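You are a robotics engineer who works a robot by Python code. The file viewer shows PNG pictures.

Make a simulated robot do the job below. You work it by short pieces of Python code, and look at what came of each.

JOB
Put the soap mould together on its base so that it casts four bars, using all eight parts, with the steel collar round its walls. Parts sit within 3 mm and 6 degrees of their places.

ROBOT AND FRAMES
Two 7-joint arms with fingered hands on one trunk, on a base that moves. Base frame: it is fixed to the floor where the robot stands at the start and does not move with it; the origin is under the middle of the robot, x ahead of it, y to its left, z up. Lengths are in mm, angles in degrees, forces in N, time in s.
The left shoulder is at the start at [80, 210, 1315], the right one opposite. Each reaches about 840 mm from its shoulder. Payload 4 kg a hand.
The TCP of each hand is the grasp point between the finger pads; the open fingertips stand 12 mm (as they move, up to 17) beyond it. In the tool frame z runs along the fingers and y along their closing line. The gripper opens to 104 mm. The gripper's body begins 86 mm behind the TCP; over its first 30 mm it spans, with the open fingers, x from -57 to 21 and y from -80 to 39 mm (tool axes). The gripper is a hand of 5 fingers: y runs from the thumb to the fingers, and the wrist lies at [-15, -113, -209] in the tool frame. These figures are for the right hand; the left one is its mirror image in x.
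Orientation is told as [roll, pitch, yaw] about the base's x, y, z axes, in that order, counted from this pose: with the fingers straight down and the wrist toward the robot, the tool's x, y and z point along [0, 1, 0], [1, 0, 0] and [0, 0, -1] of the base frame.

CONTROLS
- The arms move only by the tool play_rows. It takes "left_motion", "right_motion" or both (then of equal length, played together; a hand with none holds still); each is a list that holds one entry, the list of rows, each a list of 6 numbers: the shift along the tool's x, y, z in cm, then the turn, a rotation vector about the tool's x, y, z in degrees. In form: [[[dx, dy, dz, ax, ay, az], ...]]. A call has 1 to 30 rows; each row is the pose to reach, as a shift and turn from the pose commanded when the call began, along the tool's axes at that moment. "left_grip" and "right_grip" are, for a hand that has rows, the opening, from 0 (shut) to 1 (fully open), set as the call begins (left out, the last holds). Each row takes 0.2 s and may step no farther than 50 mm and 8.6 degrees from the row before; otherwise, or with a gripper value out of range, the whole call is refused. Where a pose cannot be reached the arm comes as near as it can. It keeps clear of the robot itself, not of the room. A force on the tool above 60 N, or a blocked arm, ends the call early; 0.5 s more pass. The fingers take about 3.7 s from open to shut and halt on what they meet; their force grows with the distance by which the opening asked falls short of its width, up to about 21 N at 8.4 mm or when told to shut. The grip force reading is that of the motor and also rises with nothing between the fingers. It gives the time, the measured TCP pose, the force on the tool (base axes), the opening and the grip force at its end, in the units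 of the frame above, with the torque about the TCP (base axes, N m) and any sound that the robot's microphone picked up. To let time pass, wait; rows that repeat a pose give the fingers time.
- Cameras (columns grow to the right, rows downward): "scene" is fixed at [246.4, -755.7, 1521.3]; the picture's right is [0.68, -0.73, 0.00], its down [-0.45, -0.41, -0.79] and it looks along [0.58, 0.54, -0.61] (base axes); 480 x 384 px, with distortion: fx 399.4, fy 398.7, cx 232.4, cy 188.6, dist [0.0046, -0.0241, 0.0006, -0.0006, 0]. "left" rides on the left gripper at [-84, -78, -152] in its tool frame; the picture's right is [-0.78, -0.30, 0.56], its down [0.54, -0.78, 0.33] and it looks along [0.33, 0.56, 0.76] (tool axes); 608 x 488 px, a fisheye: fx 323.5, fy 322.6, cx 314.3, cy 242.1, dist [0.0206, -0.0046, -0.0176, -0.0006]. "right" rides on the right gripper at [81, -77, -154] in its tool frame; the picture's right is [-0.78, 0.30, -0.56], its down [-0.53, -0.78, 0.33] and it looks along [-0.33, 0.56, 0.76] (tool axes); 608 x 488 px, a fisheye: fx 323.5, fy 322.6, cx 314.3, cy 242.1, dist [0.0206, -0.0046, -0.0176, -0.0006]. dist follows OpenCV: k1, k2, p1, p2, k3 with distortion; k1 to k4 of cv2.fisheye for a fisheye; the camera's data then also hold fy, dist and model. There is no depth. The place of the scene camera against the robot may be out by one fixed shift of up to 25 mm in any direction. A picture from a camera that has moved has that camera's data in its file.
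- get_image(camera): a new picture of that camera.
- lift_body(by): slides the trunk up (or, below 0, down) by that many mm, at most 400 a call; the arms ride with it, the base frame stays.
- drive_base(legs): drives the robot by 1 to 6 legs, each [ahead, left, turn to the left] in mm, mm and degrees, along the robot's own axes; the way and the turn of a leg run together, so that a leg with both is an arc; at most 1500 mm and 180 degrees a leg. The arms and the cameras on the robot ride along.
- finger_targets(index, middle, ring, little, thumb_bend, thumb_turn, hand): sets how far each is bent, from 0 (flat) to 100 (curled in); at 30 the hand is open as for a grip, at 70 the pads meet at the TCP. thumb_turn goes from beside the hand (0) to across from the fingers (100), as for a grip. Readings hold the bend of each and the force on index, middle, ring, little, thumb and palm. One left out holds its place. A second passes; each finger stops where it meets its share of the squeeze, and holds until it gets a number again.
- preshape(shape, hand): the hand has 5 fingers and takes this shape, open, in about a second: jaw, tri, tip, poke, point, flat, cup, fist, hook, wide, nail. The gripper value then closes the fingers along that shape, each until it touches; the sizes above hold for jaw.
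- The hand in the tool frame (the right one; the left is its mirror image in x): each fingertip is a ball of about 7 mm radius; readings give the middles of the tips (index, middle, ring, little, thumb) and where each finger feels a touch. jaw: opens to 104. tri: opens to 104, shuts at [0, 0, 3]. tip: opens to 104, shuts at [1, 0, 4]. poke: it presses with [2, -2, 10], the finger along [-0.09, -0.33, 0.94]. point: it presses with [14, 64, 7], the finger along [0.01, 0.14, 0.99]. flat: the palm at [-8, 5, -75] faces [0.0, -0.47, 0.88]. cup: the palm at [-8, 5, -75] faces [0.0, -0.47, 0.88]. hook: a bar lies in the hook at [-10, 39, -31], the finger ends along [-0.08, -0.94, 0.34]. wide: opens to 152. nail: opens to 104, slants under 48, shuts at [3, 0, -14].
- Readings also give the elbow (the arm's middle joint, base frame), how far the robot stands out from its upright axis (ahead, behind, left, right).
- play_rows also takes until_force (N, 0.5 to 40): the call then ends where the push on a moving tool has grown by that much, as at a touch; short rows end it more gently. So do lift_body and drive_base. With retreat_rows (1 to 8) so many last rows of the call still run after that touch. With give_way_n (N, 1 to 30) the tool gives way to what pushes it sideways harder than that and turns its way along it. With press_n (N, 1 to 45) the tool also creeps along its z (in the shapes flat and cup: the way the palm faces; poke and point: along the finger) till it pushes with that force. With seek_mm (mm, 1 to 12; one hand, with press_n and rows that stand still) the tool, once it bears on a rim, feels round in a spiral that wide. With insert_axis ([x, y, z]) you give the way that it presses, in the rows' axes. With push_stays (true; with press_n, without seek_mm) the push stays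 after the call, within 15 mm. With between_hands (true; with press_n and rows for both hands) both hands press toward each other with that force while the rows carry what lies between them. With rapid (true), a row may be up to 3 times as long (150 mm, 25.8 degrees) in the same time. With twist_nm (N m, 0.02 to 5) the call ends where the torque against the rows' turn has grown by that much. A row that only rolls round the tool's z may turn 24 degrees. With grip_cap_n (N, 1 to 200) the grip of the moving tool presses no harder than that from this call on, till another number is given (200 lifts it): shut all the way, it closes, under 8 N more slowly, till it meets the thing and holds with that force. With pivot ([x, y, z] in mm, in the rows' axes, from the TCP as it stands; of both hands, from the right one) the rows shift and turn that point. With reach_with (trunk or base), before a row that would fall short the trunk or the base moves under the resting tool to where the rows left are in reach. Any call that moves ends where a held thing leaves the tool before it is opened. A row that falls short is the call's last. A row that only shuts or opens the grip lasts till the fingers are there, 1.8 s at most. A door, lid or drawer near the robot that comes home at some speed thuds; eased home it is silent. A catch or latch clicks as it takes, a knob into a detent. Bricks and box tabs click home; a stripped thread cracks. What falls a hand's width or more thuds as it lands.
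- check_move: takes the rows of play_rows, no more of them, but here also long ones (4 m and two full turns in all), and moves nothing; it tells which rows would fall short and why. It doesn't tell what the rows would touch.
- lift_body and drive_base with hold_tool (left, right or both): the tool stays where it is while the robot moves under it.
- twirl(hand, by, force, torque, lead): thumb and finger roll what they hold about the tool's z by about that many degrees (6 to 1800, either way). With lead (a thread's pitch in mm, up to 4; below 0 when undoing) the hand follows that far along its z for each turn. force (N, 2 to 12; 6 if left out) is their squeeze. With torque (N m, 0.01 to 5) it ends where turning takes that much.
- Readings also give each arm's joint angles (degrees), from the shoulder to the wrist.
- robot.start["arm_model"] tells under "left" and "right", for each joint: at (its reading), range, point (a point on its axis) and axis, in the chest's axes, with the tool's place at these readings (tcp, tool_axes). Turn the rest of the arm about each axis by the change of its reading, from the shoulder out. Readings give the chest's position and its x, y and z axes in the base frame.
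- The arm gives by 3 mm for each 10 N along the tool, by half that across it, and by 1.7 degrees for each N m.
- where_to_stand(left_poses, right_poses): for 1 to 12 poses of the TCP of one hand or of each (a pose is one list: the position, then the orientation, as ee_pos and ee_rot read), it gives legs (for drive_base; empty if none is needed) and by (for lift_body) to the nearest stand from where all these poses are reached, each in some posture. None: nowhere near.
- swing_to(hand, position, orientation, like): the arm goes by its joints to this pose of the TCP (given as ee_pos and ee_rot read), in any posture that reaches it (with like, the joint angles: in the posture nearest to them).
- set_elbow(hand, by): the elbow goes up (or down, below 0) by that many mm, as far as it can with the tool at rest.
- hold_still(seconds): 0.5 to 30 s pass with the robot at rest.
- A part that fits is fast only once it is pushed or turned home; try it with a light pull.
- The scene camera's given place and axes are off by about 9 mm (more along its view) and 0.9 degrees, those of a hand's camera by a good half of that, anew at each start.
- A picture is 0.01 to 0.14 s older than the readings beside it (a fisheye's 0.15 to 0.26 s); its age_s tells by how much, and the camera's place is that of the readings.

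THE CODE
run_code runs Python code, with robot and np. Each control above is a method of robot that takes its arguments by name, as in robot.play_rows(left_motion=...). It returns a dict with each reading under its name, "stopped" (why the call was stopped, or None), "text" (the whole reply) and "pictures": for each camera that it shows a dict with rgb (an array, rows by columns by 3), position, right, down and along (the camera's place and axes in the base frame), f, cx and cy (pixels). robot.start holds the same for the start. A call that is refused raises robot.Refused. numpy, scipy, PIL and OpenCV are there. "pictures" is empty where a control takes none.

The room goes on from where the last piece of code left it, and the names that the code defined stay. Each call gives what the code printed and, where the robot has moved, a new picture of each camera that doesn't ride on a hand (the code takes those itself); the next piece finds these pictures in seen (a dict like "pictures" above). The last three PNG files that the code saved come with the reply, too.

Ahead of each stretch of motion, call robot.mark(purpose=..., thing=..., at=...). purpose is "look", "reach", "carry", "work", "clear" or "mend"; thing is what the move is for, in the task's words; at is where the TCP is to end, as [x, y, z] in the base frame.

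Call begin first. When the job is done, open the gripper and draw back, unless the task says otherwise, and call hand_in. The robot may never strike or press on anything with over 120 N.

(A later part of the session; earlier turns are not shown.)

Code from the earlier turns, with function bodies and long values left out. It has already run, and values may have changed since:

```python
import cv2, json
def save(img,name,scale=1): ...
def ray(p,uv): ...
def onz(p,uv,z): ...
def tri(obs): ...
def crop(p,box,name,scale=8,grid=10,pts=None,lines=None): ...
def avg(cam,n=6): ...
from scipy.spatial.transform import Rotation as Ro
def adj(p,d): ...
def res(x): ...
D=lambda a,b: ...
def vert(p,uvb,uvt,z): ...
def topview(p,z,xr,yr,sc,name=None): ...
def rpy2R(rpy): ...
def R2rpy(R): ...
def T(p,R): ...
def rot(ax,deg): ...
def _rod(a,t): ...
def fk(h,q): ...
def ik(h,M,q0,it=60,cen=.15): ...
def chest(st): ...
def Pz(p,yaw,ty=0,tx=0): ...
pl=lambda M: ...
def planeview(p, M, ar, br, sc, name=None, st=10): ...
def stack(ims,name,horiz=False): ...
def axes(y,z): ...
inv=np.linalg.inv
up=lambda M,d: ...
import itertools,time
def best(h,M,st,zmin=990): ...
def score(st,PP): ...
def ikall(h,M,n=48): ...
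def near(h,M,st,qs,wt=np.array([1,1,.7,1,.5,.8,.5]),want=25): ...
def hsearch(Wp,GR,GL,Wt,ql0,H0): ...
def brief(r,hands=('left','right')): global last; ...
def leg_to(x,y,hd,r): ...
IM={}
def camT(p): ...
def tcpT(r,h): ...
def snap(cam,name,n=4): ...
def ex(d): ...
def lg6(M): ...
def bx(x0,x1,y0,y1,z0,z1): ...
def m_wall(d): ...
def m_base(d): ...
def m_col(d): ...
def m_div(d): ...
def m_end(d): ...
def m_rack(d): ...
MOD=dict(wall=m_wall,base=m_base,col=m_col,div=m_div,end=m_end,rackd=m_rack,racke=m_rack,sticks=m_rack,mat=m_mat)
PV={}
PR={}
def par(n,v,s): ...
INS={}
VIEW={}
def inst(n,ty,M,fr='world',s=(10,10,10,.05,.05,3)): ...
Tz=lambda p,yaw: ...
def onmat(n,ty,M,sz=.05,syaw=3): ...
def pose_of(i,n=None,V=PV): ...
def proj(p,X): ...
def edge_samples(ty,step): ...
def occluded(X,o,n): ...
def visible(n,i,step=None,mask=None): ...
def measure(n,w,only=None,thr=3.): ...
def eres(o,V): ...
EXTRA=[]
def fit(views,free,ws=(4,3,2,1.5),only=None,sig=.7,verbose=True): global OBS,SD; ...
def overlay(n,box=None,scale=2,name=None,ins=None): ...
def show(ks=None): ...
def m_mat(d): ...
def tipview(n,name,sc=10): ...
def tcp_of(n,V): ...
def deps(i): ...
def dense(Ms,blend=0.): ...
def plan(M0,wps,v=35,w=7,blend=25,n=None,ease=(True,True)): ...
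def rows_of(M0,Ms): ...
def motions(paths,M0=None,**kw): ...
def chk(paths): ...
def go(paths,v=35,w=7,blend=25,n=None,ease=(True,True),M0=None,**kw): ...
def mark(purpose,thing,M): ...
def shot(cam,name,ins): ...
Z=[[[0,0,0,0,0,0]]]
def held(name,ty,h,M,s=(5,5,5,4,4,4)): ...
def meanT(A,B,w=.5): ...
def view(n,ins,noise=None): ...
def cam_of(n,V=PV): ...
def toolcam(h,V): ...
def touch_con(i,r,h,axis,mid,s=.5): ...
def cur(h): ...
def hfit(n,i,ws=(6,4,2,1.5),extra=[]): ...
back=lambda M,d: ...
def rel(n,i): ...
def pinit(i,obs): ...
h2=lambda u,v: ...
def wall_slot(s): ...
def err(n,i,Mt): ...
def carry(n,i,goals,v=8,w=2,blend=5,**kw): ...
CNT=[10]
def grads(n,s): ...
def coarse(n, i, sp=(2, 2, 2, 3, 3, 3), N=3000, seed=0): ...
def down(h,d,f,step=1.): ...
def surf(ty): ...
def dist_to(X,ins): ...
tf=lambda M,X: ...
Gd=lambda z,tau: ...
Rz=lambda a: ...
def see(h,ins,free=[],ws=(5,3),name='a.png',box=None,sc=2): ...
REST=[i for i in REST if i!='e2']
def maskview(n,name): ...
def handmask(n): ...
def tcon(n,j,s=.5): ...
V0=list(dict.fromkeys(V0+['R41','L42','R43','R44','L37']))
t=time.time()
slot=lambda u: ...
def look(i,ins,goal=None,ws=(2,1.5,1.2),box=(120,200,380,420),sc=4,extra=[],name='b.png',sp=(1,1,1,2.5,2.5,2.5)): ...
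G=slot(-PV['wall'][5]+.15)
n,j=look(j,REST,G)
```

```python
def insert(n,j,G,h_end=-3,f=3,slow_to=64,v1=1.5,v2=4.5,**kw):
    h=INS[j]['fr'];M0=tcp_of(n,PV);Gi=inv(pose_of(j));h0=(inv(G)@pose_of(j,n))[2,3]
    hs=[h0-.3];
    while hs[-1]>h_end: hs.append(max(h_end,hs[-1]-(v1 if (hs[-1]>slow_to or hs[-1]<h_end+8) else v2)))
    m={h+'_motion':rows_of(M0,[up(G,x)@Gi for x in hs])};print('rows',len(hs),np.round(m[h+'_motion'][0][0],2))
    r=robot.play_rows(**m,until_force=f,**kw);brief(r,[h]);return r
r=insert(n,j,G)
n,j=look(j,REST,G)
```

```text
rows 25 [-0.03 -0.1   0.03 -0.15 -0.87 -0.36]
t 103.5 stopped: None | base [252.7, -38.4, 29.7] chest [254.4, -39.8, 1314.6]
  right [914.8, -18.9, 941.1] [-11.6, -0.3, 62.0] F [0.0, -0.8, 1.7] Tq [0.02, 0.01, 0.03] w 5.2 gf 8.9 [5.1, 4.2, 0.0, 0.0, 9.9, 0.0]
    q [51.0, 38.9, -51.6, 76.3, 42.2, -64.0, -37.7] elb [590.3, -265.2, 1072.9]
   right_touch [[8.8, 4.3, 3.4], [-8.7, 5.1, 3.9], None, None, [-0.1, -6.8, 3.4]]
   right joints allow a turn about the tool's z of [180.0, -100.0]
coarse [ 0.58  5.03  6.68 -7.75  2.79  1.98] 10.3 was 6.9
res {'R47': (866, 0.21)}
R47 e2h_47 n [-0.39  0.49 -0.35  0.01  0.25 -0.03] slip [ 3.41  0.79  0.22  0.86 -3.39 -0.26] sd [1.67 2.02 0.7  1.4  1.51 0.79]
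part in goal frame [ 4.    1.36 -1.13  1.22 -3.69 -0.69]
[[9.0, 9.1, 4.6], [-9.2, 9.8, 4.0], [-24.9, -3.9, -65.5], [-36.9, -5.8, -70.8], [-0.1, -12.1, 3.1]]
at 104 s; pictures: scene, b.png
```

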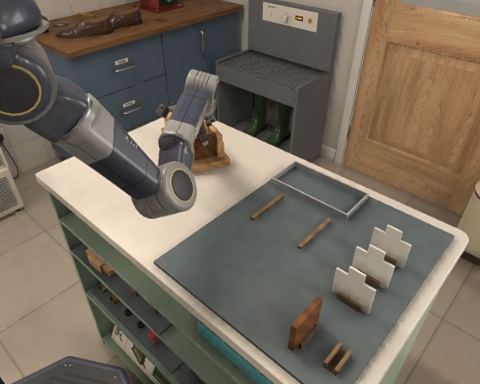

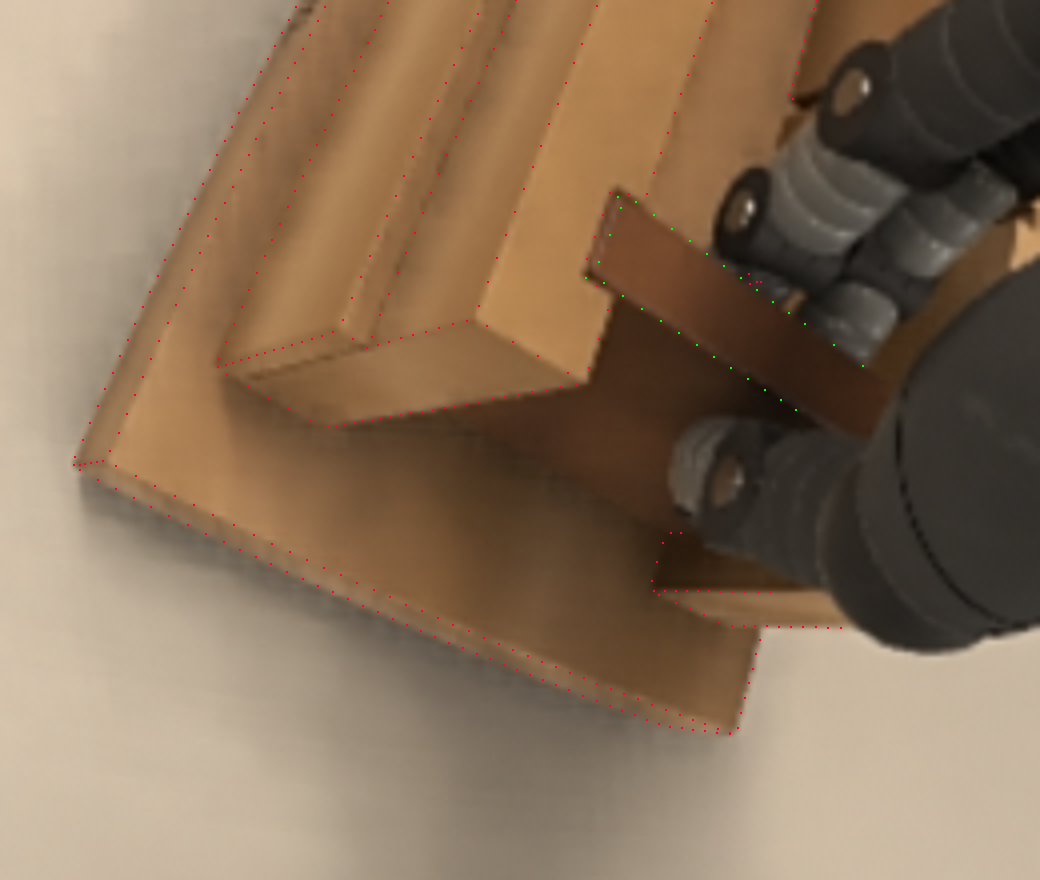

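```python
inst('eR','end',Tz([0,-PV['wall'][5],0],90),'base',(.7,.7,1,.1,1,.7));REST=REST+['eR']
MR=cur('right')
for tau in(12,22,30):
    Gq=pose_of('e1')@Gd(58,tau);print(tau);chk({'right':[up(MR,45),up(Gq,40),Gq,up(Gq,30),up(slot(91.6)@Gd(58,tau),95),slot(91.6)@Gd(58,tau)]})
```

```text
12
right hand would fall short: row 2, 3, 4, 5 (row 2: joint 1, 6 at its end (1 is at the shoulder); short by 160.0 mm and 7.0 degrees; another posture of the arm reaches the last pose; with reach_with the robot looks for a place from which the rows are in reach)
right fingertips at the last pose, as now bent (base frame): [[980.0, 160.0, 937.0], [996.0, 154.0, 940.0], [992.0, 140.0, 1011.0], [1001.0, 135.0, 1020.0], [979.0, 136.0, 939.0]]
22
right hand would fall short: row 2, 3, 4, 5 (row 2: joint 1, 6 at its end (1 is at the shoulder); short by 157.0 mm and 8.0 degrees; another posture of the arm reaches the last pose; with reach_with the robot looks for a place from which the rows are in reach)
right fingertips at the last pose, as now bent (base frame): [[981.0, 159.0, 935.0], [996.0, 154.0, 942.0], [980.0, 145.0, 1012.0], [988.0, 140.0, 1022.0], [979.0, 136.0, 940.0]]
30
right hand would fall short: row 2, 3, 4, 5 (row 2: joint 1, 6 at its end (1 is at the shoulder); short by 151.0 mm and 9.0 degrees; another posture of the arm reaches the last pose; with reach_with the robot looks for a place from which the rows are in reach)
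right fingertips at the last pose, as now bent (base frame): [[982.0, 159.0, 934.0], [996.0, 154.0, 943.0], [972.0, 149.0, 1011.0], [978.0, 144.0, 1022.0], [980.0, 136.0, 940.0]]
at 104 s; pictures: scene
```

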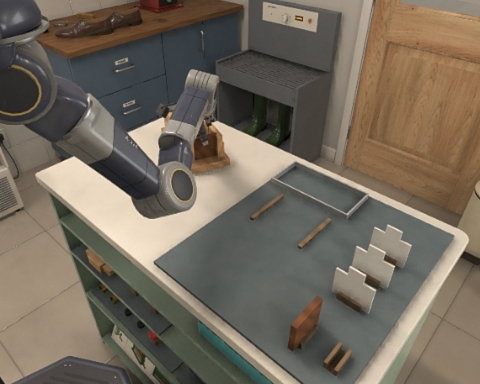

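```python
GE=Gd(58,10);GE1=Rz(180)@GE;Gq=pose_of('e1')@GE1
mid=meanT(up(MR,45),up(Gq,45));mid[:3,3]+=[15,0,15]
paths={'right':[up(MR,45),mid,up(Gq,42)]}
c=chk({'right':paths['right']+[Gq,up(Gq,30),up(mid,20),up(slot(91.6)@GE,95),slot(91.6)@GE]});assert c['text'].startswith('every')
mark('clear','first end wall',up(MR,45))
r=robot.play_rows(right_motion=Z,right_grip=0.26);brief(r,['right'])
mark('reach','second end wall',Gq)
r=go(paths,v=40,w=8,blend=15,right_grip=0.33)
n=see('right',REST,['p_e1'])
```

```text
every row is in reach
right fingertips at the last pose, as now bent (base frame): [[979.0, 160.0, 937.0], [996.0, 154.0, 940.0], [994.0, 140.0, 1011.0], [1003.0, 134.0, 1019.0], [979.0, 136.0, 939.0]]
t 105.2 stopped: None | base [252.7, -38.4, 29.7] chest [254.6, -39.6, 1314.5]
  right [915.5, -17.2, 940.7] [-11.5, -0.3, 62.0] F [0.2, 0.1, -0.5] Tq [0.0, 0.0, -0.01] w 24.6 gf 0.1 [0.1, 0.1, 0.0, 0.0, 0.1, 0.0]
    q [51.1, 38.9, -51.6, 76.3, 42.2, -64.0, -37.7] elb [589.0, -261.9, 1073.1]
   left_mean force [-0.09, -0.01, -0.01]
   right_mean force [0.03, -0.14, 0.61]
   right joints allow a turn about the tool's z of [180.0, -100.0]
rows 22
t 110.1 stopped: None | base [252.7, -38.4, 29.7] chest [253.3, -40.8, 1315.1]
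  right [641.4, -556.7, 967.9] [-9.7, 0.3, -89.7] F [-0.4, -0.4, 0.5] Tq [-0.01, 0.01, 0.0] w 30.7 gf 0.0 [0.1, 0.0, 0.0, 0.0, 0.1, 0.0]
    q [91.5, 22.1, -17.1, 94.8, -25.0, -93.8, 35.4] elb [463.4, -270.9, 1029.6]
   right joints allow a turn about the tool's z of [140.0, -130.0]
  off right [ 3.59  3.31  2.    0.19  0.23 -0.38]
res {'R48': (417, 0.31)}
n_R48 [-0.5  -1.76  1.72 -0.14  0.52 -0.3 ] sd 
p_e1 [ 638.7 -552.8  870.6] [-0.    0.03 89.62] sd [0.26 1.26 0.03 0.05 0.05 0.5 ]
at 110 s; pictures: scene, a.png
```

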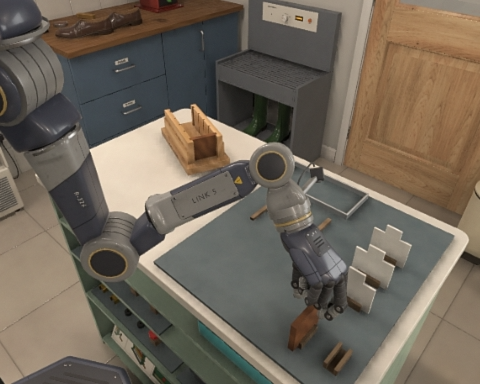

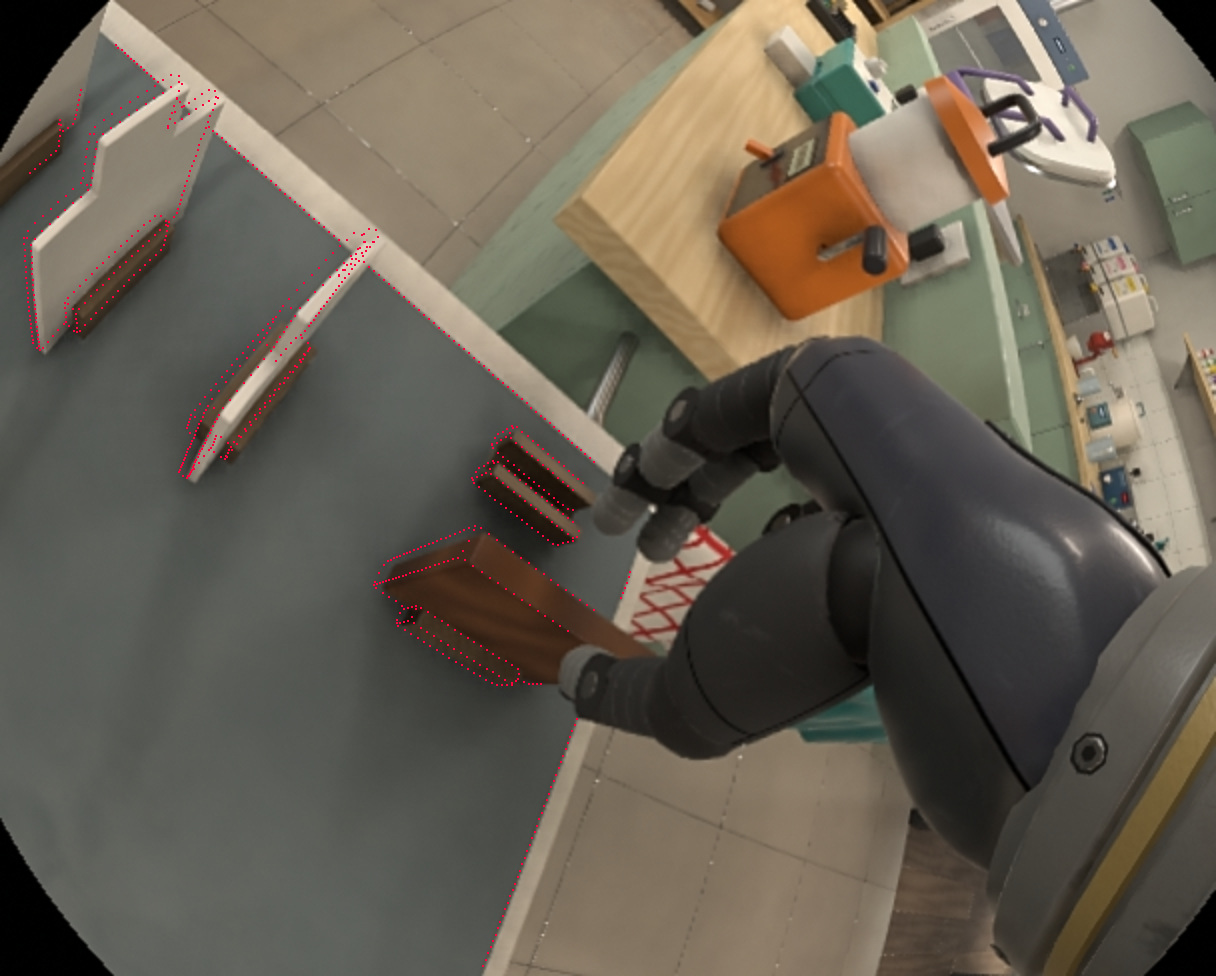

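```python
def coarse_cam(n,ins,sp=(4,4,4,.3,.3,.3),N=1500,seed=0):
    rng=np.random.default_rng(seed);q=cam_of(n);C=tcp_of(n,PV);mk=handmask(n);Xs=[];Tg=[];Pl=[]
    for i in ins:
        ty=INS[i]['ty']
        if ty=='mat':continue
        bi,fr,uv,tg,pl=visible(n,i,5,mk);B=MOD[ty](PV[ty]);Xs.append(tf(inv(C)@pose_of(i,n),B[bi,0]+fr*(B[bi,1]-B[bi,0])));Tg.append(tg);Pl.append(pl)
    X=np.concatenate(Xs);tg=np.concatenate(Tg);w=np.clip(np.concatenate(Pl)/6,.05,1);nx,ny=-tg[:,1],tg[:,0]
    def sc(Dm,G):
        R=Ro.from_rotvec(Dm[:,3:],degrees=True).as_matrix();Y=(np.einsum('kij,nj->kni',R,X)+Dm[:,None,:3])@C[:3,:3].T+C[:3,3]
        U=proj(q,Y.reshape(-1,3)).reshape(len(Dm),-1,2).astype(np.float32);g=cv2.remap(G,U[...,0],U[...,1],cv2.INTER_LINEAR)
        return (((g[...,0]-g[...,2])*(nx*nx-ny*ny)+4*g[...,1]*nx*ny)*w).sum(1)
    sp=np.array(sp,float);Dm=rng.normal(size=(N,6))*sp;Dm[0]=0
    for s,f in((3,.4),(2,.25),(1.2,.15),(.7,.08)):
        G=grads(n,s);v=sc(Dm,G);top=Dm[np.argsort(-v)[:40]];Dm=np.r_[top,top[rng.integers(0,40,N)]+rng.normal(size=(N,6))*sp*f*.5]
    v=sc(Dm,G);d=Dm[v.argmax()];print('cam coarse',d.round(2),round(float(v.max()),1),'was',round(float(sc(np.zeros((1,6)),G)[0]),1))
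    PV['n_'+n]=lg6(ex(PV['n_'+n])@inv(ex(d)))
def see(h,ins,free=[],name='a.png',box=None,sc=2):
    CNT[0]+=1;n=h[0].upper()+str(CNT[0]);shot(h,n,ins);coarse_cam(n,ins)
    fit([n],['n_'+n]+free,ws=(2.5,1.5),only=[i for i in ins if i!='mat']);show();overlay(n,box,sc,name=name);return n
PV['p_e1'][:2]=0;PV['n_'+n][:]=0
fit(['R41','R43','R1','L6','L9','L30','S0'],['p_e1'],ws=(8,4,2,1.5));show()
NS=[2,2,2,.2,.2,.2];PR['n_'+n][1][:]=NS
coarse_cam(n,REST);fit([n],['n_'+n],ws=(2.5,1.5),only=[i for i in REST if i!='mat']);show();overlay(n,name='a.png');print(lg6(rel(n,'e1')@GE1).round(2))
```

```text
res {'R41': (517, 0.27), 'R43': (478, 0.22), 'R1': (1165, 0.14), 'L6': (1218, 0.13), 'L9': (1263, 0.13), 'L30': (687, 0.14), 'S0': (1162, 0.1)}
p_e1 [ 633.5 -553.1  870.6] [-0.    0.04 89.72] sd [0.12 0.15 0.03 0.05 0.05 0.27]
cam coarse [-2.54  2.89  1.73 -0.16 -0.05  0.04] 145.7 was 44.0
res {'R48': (563, 0.16)}
n_R48 [ 2.74 -2.55 -1.17  0.14  0.1  -0.12] sd 
[-2.51 -1.36 41.13 -0.31 -0.32  0.66]
at 110 s; pictures: a.png
```

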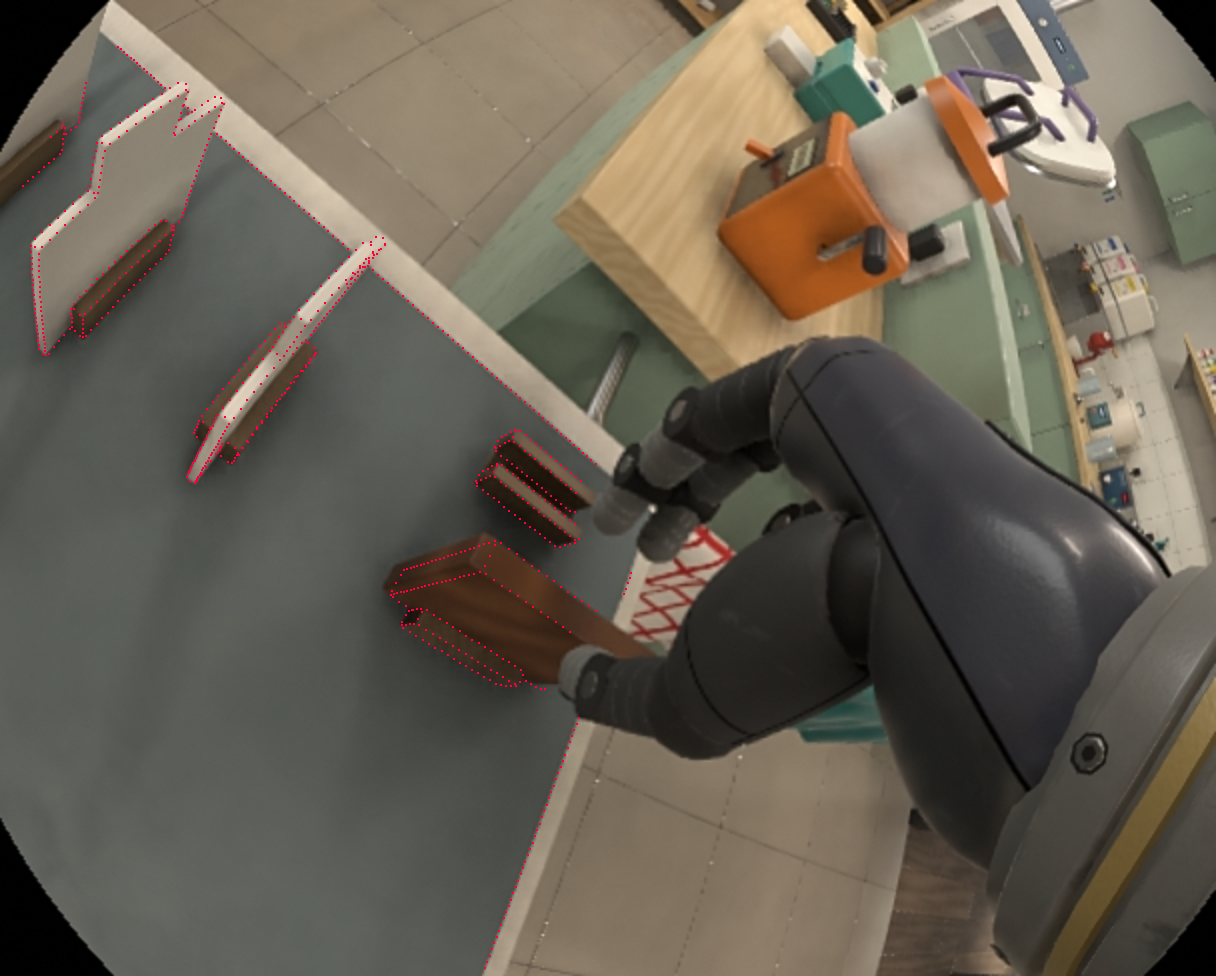

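```python
def setpose(i,M):
    f=INS[i]['fr'];Pm=np.eye(4) if f=='world' else pose_of(f);PV['p_'+i]=lg6(inv(Pm@INS[i]['M'])@M)
setpose('e1',Tz([638.2,-553.1,870.6],89.88))
fit([n,'R41','R1','L6','L9','S0'],['p_e1','n_'+n],ws=(2,1.5));show();overlay(n,(150,220,380,380),4,name='a.png')
d=rel(n,'e1')@GE1;print(lg6(d).round(2));tg=cur('right')@d
assert abs(pose_of('e1')[0,3]-638.2)<1.5
r=go({'right':[tg]},v=12)
r=robot.play_rows(right_motion=Z,right_grip=0.0);brief(r,['right'])
REST=[i for i in REST if i!='e1'];held('e1h','end','right',inv(GE))
n,j=look('e1h',REST)
```

```text
res {'R48': (634, 0.17), 'R41': (549, 0.26), 'R1': (1200, 0.14), 'L6': (1254, 0.13), 'L9': (1287, 0.13), 'S0': (1183, 0.1)}
p_e1 [ 638.2 -553.1  870.6] [ 0.01  0.03 89.94] sd [0.1  0.12 0.03 0.05 0.05 0.17]
n_R48 [ 2.74 -2.59 -1.19  0.15  0.1  -0.11] sd 
[ 2.11 -1.31 40.36 -0.35 -0.32  0.43]
rows 5
t 111.6 stopped: None | base [252.7, -38.4, 29.7] chest [253.3, -40.7, 1315.1]
  right [637.3, -554.3, 928.2] [-9.8, -0.4, -90.1] F [-0.2, 0.2, 0.5] Tq [0.0, 0.0, 0.0] w 30.7 gf 0.0 [0.1, 0.0, 0.1, 0.1, 0.0, 0.1]
    q [91.5, 17.4, -16.9, 91.8, -27.1, -86.7, 38.7] elb [449.6, -247.1, 1023.2]
   right joints allow a turn about the tool's z of [140.0, -220.0]
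  off right [ 0.18 -0.66 -0.35 -0.26  0.25  0.02]
t 113.3 stopped: None | base [252.7, -38.4, 29.7] chest [253.4, -40.9, 1315.1]
  right [637.6, -554.7, 928.1] [-9.8, -0.5, -90.1] F [0.1, -0.6, 0.3] Tq [-0.03, -0.03, 0.0] w 6.9 gf 9.3 [6.5, 3.1, 0.0, 0.0, 9.0, 0.1]
    q [91.5, 17.4, -16.9, 91.8, -27.1, -86.6, 38.7] elb [449.6, -247.1, 1023.2]
   left_mean force [-0.05, 0.0, -0.05]
   right_mean force [0.02, -0.21, 0.07]
   right_touch [[9.0, 4.0, 5.5], [-9.1, 4.8, 3.4], None, None, [-0.1, -7.4, 2.8]]
   right joints allow a turn about the tool's z of [140.0, -220.0]
coarse [ 0.08  0.21  2.3  -0.44 -1.21 -0.51] 19.9 was 10.6
res {'R49': (519, 0.16)}
R49 e1h_49 n [ 1.76 -2.11 -1.18  0.09  0.06 -0.08] slip [-0.3  -0.61  0.13 -1.23 -0.77  0.59] sd [0.42 0.36 0.62 0.3  0.34 0.43]
[[9.1, 8.9, 5.1], [-8.8, 9.7, 3.5], [-24.9, -8.5, -59.3], [-35.5, -6.8, -66.7], [0.1, -12.7, 3.3]]
at 113 s; pictures: scene, a.png, b.png
```

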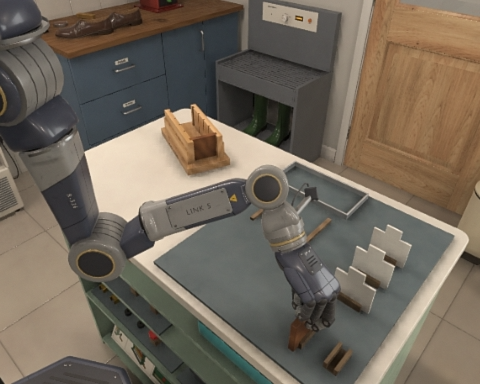

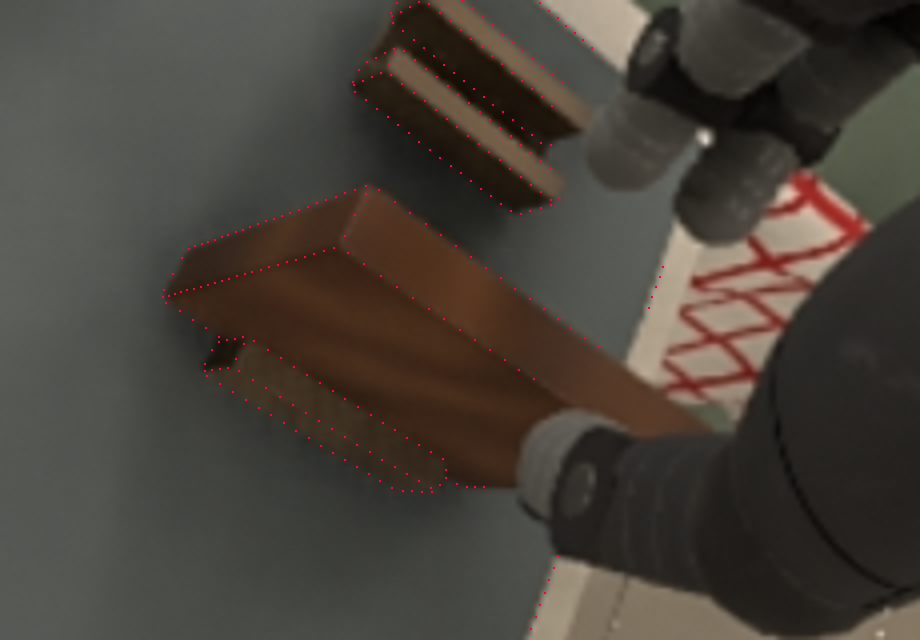

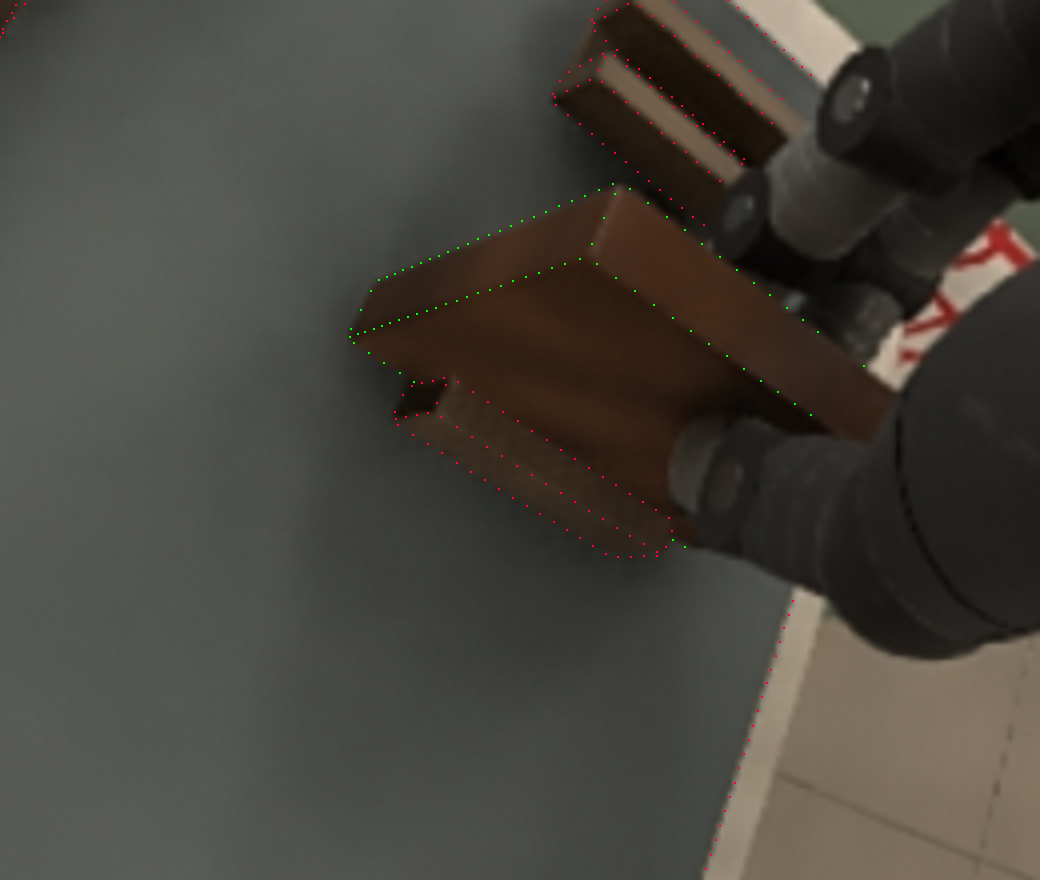

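```python
def transport(j,G,ins,skip,hh=90,lift=34,bump=(0,0,40),fr=.5,v=40,w=8,minclear=14):
    Gi=inv(pose_of(j));M=cur('right');a=up(M,lift);b=up(G,hh)@Gi;mid=meanT(a,b,fr);mid[:3,3]+=bump
    pl_=plan(M,[a,mid,b],v=v,w=w,blend=12);pl_=[up(M,6)]+pl_
    dd=[round(dist_to(tf(x@inv(Gi),surf(INS[j]['ty'])),[i for i in ins if i not in skip])) for x in pl_];print(dd)
    m=dict(right_motion=rows_of(M,pl_));c=robot.check_move(**m)['text'];print(len(pl_),c.split('\n')[0])
    assert c.startswith('every') and min(dd)>=minclear
    r=robot.play_rows(**m);brief(r,['right']);return r
_look=look
def look(i,ins,goal=None,far=False,**kw):
    h=INS[i]['fr'];CNT[0]+=1;n=h[0].upper()+str(CNT[0]);j=i.split('_')[0]+'_'+str(CNT[0])
    prev=[k for k in VIEW if IM[k]['cam']==h][-1];M0=pose_of(i);use=[k for k in ins if k!='mat']
    held(j,INS[i]['ty'],h,M0,(5,5,5,4,4,4));shot(h,n,ins+[j])
    if not far:PV['n_'+n]=PV['n_'+prev].copy()
    if kw.get('co',True):coarse(n,j,kw.get('sp',(1,1,1,2.5,2.5,2.5)))
    coarse_cam(n,ins,(3,3,3,.2,.2,.2) if far else(1,1,1,.1,.1,.1))
    if INS[i]['ty'] in('end','div'):
        tcon(n,j);c=inv(M0)@[0,0,3,1]
        EXTRA.append((lambda V:((pose_of(j,None,V)@c)[:3]-[0,0,3])/1.0,['p_'+j]))
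    fit([n],['n_'+n,'p_'+j]+kw.get('extra',[]),ws=kw.get('ws',(2,1.5,1.2)),only=use+[j]);print(n,j,'n',PV['n_'+n].round(2),'slip',lg6(inv(pose_of(i))@pose_of(j)).round(2),'sd',SD['p_'+j].round(2))
    if goal is not None: err(n,j,goal)
    print(last[h+'_fingertips'])
    overlay(n,kw.get('box',(120,200,380,420)),kw.get('sc',4),name=kw.get('name','b.png'));return n,j
G=slot(PV['wall'][5]+.15);mark('carry','second end wall',G@GE)
r=transport(j,G,REST,['mat','re1'])
n,j=look(j,REST,G,far=True,box=(60,200,400,488))
```

```text
[49, 49, 65, 64, 83, 96, 94, 103, 86, 84, 93, 99, 110, 116, 81, 48, 24, 21, 21, 22, 21, 21, 21, 20]
24 every row is in reach
t 119.3 stopped: None | base [252.7, -38.4, 29.7] chest [255.8, -38.0, 1316.0]
  right [984.3, 150.1, 1029.9] [-8.5, 1.0, 66.3] F [0.6, 0.4, -0.4] Tq [-0.02, -0.02, -0.02] w 6.1 gf 9.3 [5.4, 3.5, 0.1, 0.0, 8.9, 0.1]
    q [15.7, 66.7, -35.9, 38.3, 45.7, -63.7, -35.5] elb [690.8, -128.6, 1184.8]
   right_touch [[9.9, 3.7, 5.2], [-9.2, 4.8, 2.4], None, None, [-0.4, -7.5, 2.6]]
   right joints allow a turn about the tool's z of [100.0, -20.0]
coarse [-0.59  0.74  1.92  1.81 -0.32 -2.42] 42.7 was 17.4
cam coarse [ 0.02  0.42 -0.44 -0.    0.    0.03] 195.1 was 191.9
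res {'R50': (888, 0.19)}
R50 e1h_50 n [-0.04 -0.5   0.47 -0.03  0.02 -0.07] slip [-2.41 -0.48  0.5  -0.26  2.09  2.35] sd [0.24 0.29 0.6  0.24 0.17 0.3 ]
part in goal frame [-4.14  1.1  87.43  0.02  2.23  2.33]
[[9.1, 8.9, 5.1], [-8.8, 9.7, 3.5], [-25.1, -3.9, -65.4], [-37.8, -5.5, -70.1], [0.1, -12.7, 3.3]]
at 119 s; pictures: scene, b.png
```

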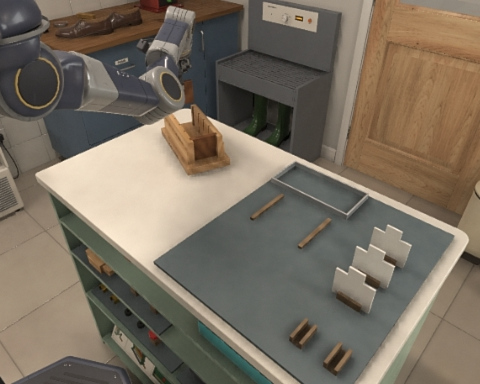

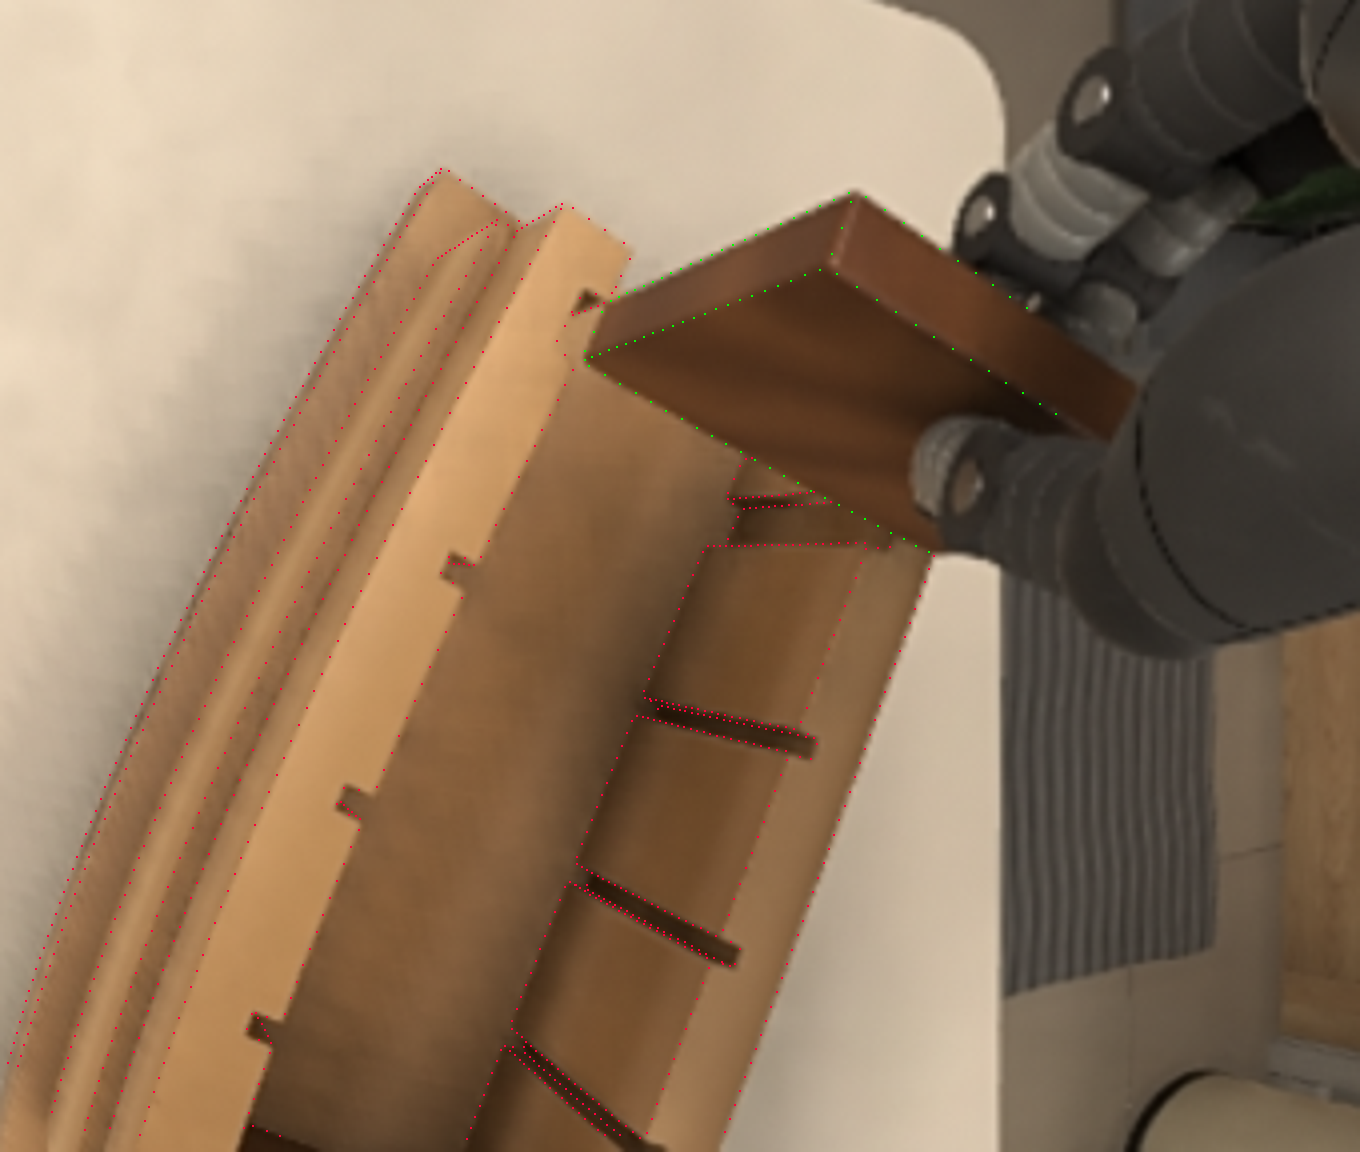

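```python
r=carry(n,j,[up(G,73)],v=8)
n,j=look(j,REST,G,name='a.png')
e=lg6(inv(G)@pose_of(j,n))
if np.abs(e[:2]).max()<1.6 and np.abs(e[3:]).max()<1.5:
    r=insert(n,j,G)
    n,j=look(j,REST,G,co=False)
```

```text
rows 4 [ 0.1   0.21  1.43 -1.86  0.04  2.63]
t 120.7 stopped: None | base [252.7, -38.4, 29.7] chest [255.8, -37.9, 1316.0]
  right [988.2, 149.6, 1017.5] [-8.3, -1.4, 64.1] F [0.0, 0.2, -0.5] Tq [-0.03, 0.0, -0.01] w 6.7 gf 9.0 [4.8, 3.8, 0.0, 0.0, 8.7, 0.0]
    q [16.2, 64.3, -35.5, 39.3, 44.8, -60.1, -34.0] elb [685.7, -131.2, 1169.5]
   right_touch [[9.0, 3.8, 3.9], [-10.1, 4.2, 3.3], None, None, [-0.6, -7.8, 2.9]]
   right joints allow a turn about the tool's z of [100.0, -20.0]
coarse [-0.75  1.16  3.07 -0.17  0.14 -0.92] 42.4 was 35.1
cam coarse [ 0.35  0.25 -0.07 -0.03 -0.06 -0.09] 180.8 was 178.7
res {'R51': (799, 0.17)}
R51 e1h_51 n [-0.28 -0.71  0.42  0.06  0.1  -0.05] slip [-0.01 -0.12  0.11  0.05 -0.31  1.01] sd [0.23 0.3  0.61 0.23 0.17 0.3 ]
part in goal frame [-0.08 -1.69 73.75  0.3  -0.36  1.08]
[[9.6, 7.8, 3.3], [-9.8, 9.8, 3.4], [-25.1, -3.9, -65.4], [-37.8, -5.5, -70.1], [-1.1, -13.1, 2.9]]
at 121 s; pictures: scene, a.png
```

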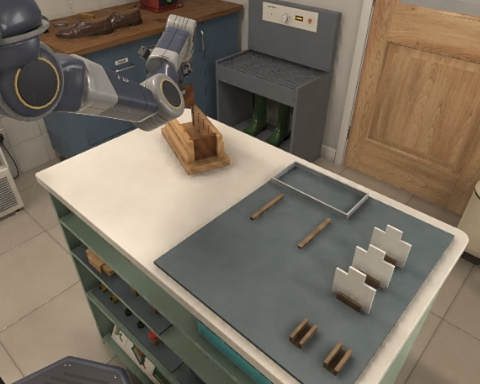

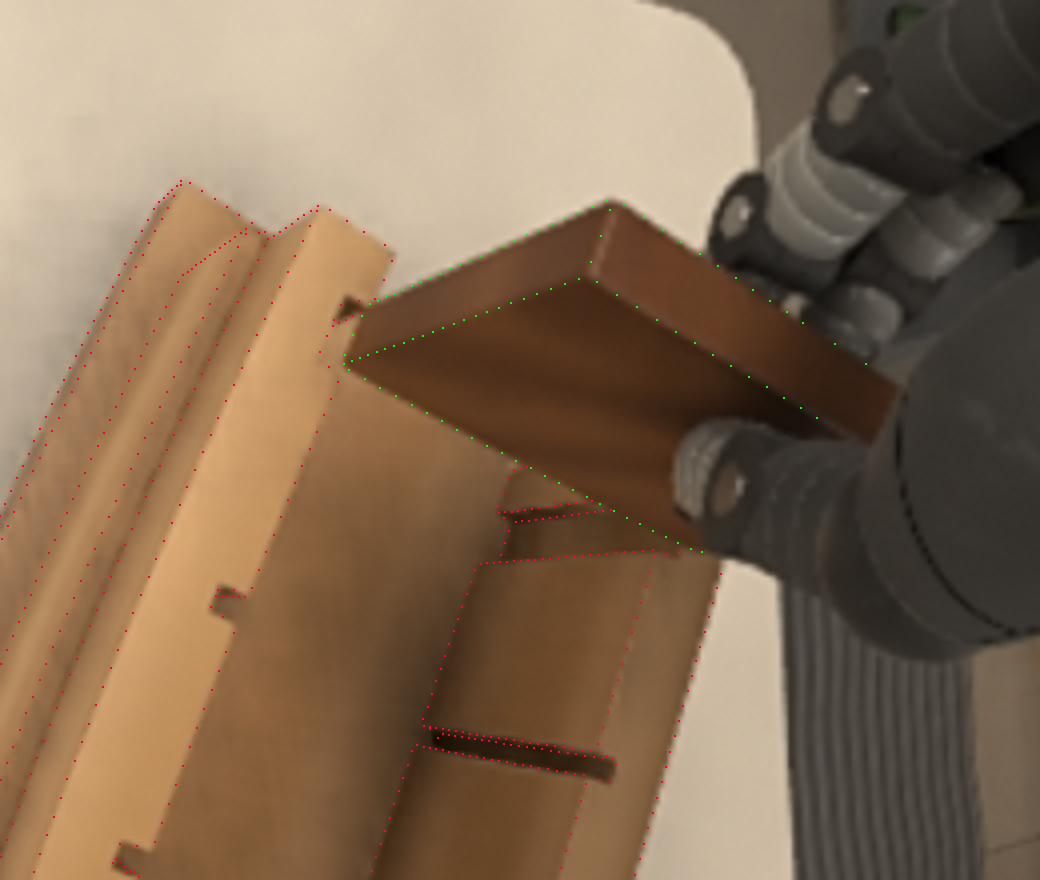

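```python
r=insert(n,j,G)
n,j=look(j,REST,G,co=False)
```

```text
rows 26 [ 0.2   0.03  0.    0.49 -0.35  1.01]
t 123.0 stopped: stopped in row 9 (right hand): the force on the tool changed by as much as was asked; the commanded pose now lies on the row's line, as far along as the tool got | base [252.8, -38.4, 29.7] chest [255.8, -38.0, 1316.0]
  right [985.3, 150.6, 1009.0] [-8.8, -1.1, 63.1] F [0.3, -1.2, -1.0] Tq [-0.03, -0.04, 0.02] w 4.7 gf 8.7 [5.5, 3.4, 0.0, 0.0, 8.8, 0.0]
    q [16.2, 63.1, -35.9, 40.3, 43.2, -59.4, -32.2] elb [680.6, -132.5, 1161.9]
   right_touch [[10.0, 3.6, 4.7], [-9.9, 4.4, 2.6], None, None, [-0.1, -8.7, 2.9]]
   right joints allow a turn about the tool's z of [100.0, -30.0]
   stopped in row 9 (right hand) the force on the tool changed by as much as was asked; the commanded pose now lies on the row's line, as far along as the tool got
cam coarse [ 0.1  -0.98 -0.43 -0.25  0.   -0.12] 178.3 was 173.9
res {'R52': (706, 0.17)}
R52 e1h_52 n [-0.38 -0.14  0.49  0.07  0.22 -0.03] slip [ 0.19  1.15 -0.24  0.33 -0.76  0.19] sd [0.55 0.74 0.63 0.52 0.5  0.61]
part in goal frame [-0.69  1.1  65.63  0.22 -0.82  0.23]
[[9.6, 7.8, 3.3], [-8.5, 10.0, 3.0], [-25.1, -3.9, -65.4], [-37.8, -5.5, -70.1], [-0.2, -12.6, 3.7]]
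at 123 s; pictures: scene, b.png
```

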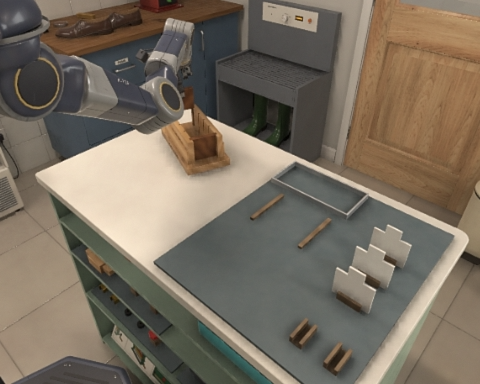

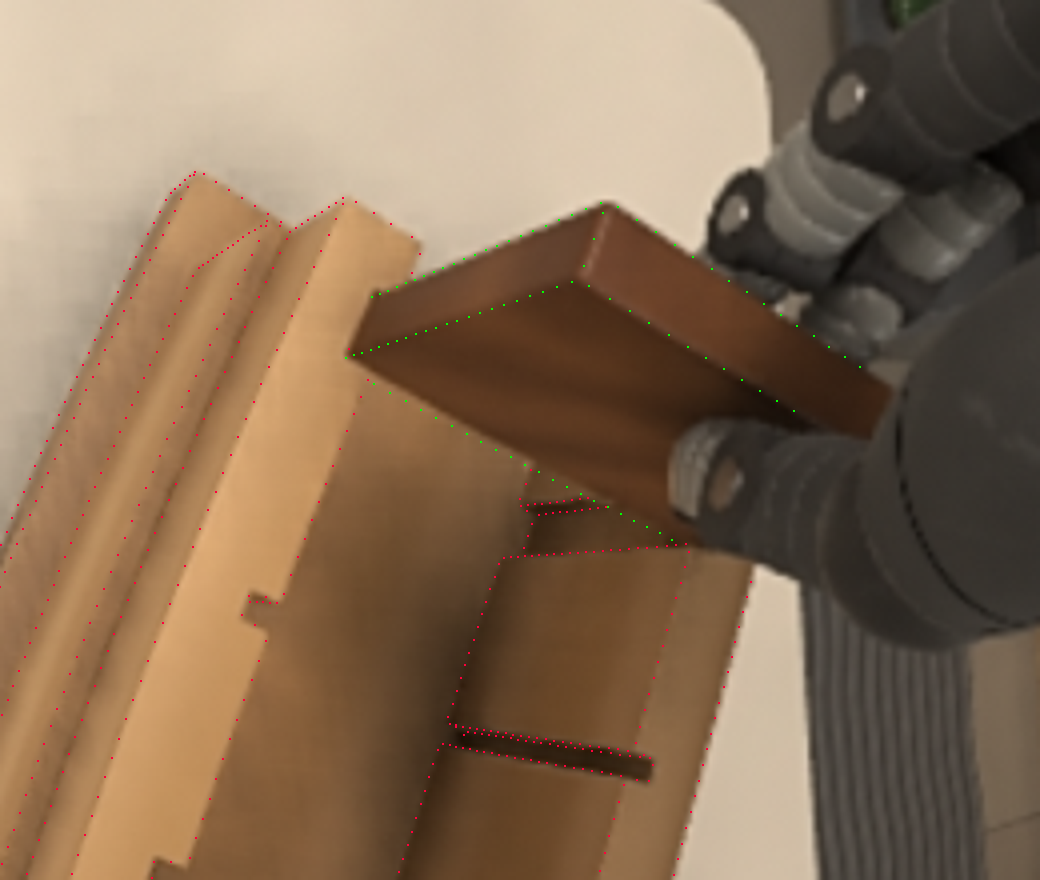

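```python
crop(IM['R52'],(190,235,320,350),'a.png',9,grid=0);crop(IM['R51'],(190,235,320,350),'b.png',9,grid=0)
VIEW[n]=[j];coarse(n,j,(1,1,1,2.5,2.5,2.5));fit([n],['p_'+j],ws=(2,1.5,1.2));VIEW[n]=REST+[j];err(n,j,G);print(lg6(inv(pose_of('e1h_51'))@pose_of(j)).round(2));overlay(n,(190,235,320,350),9,'c.png');
```

```text
coarse [-1.02  1.79  3.23 -0.77 -0.75  0.96] 41.5 was 32.4
res {'R52': (90, 0.14)}
part in goal frame [ 0.65 -0.21 65.89 -0.7  -2.02 -0.34]
[ 1.53 -0.16  0.02 -0.59 -1.95 -0.38]
at 123 s; pictures: a.png, b.png, c.png
```

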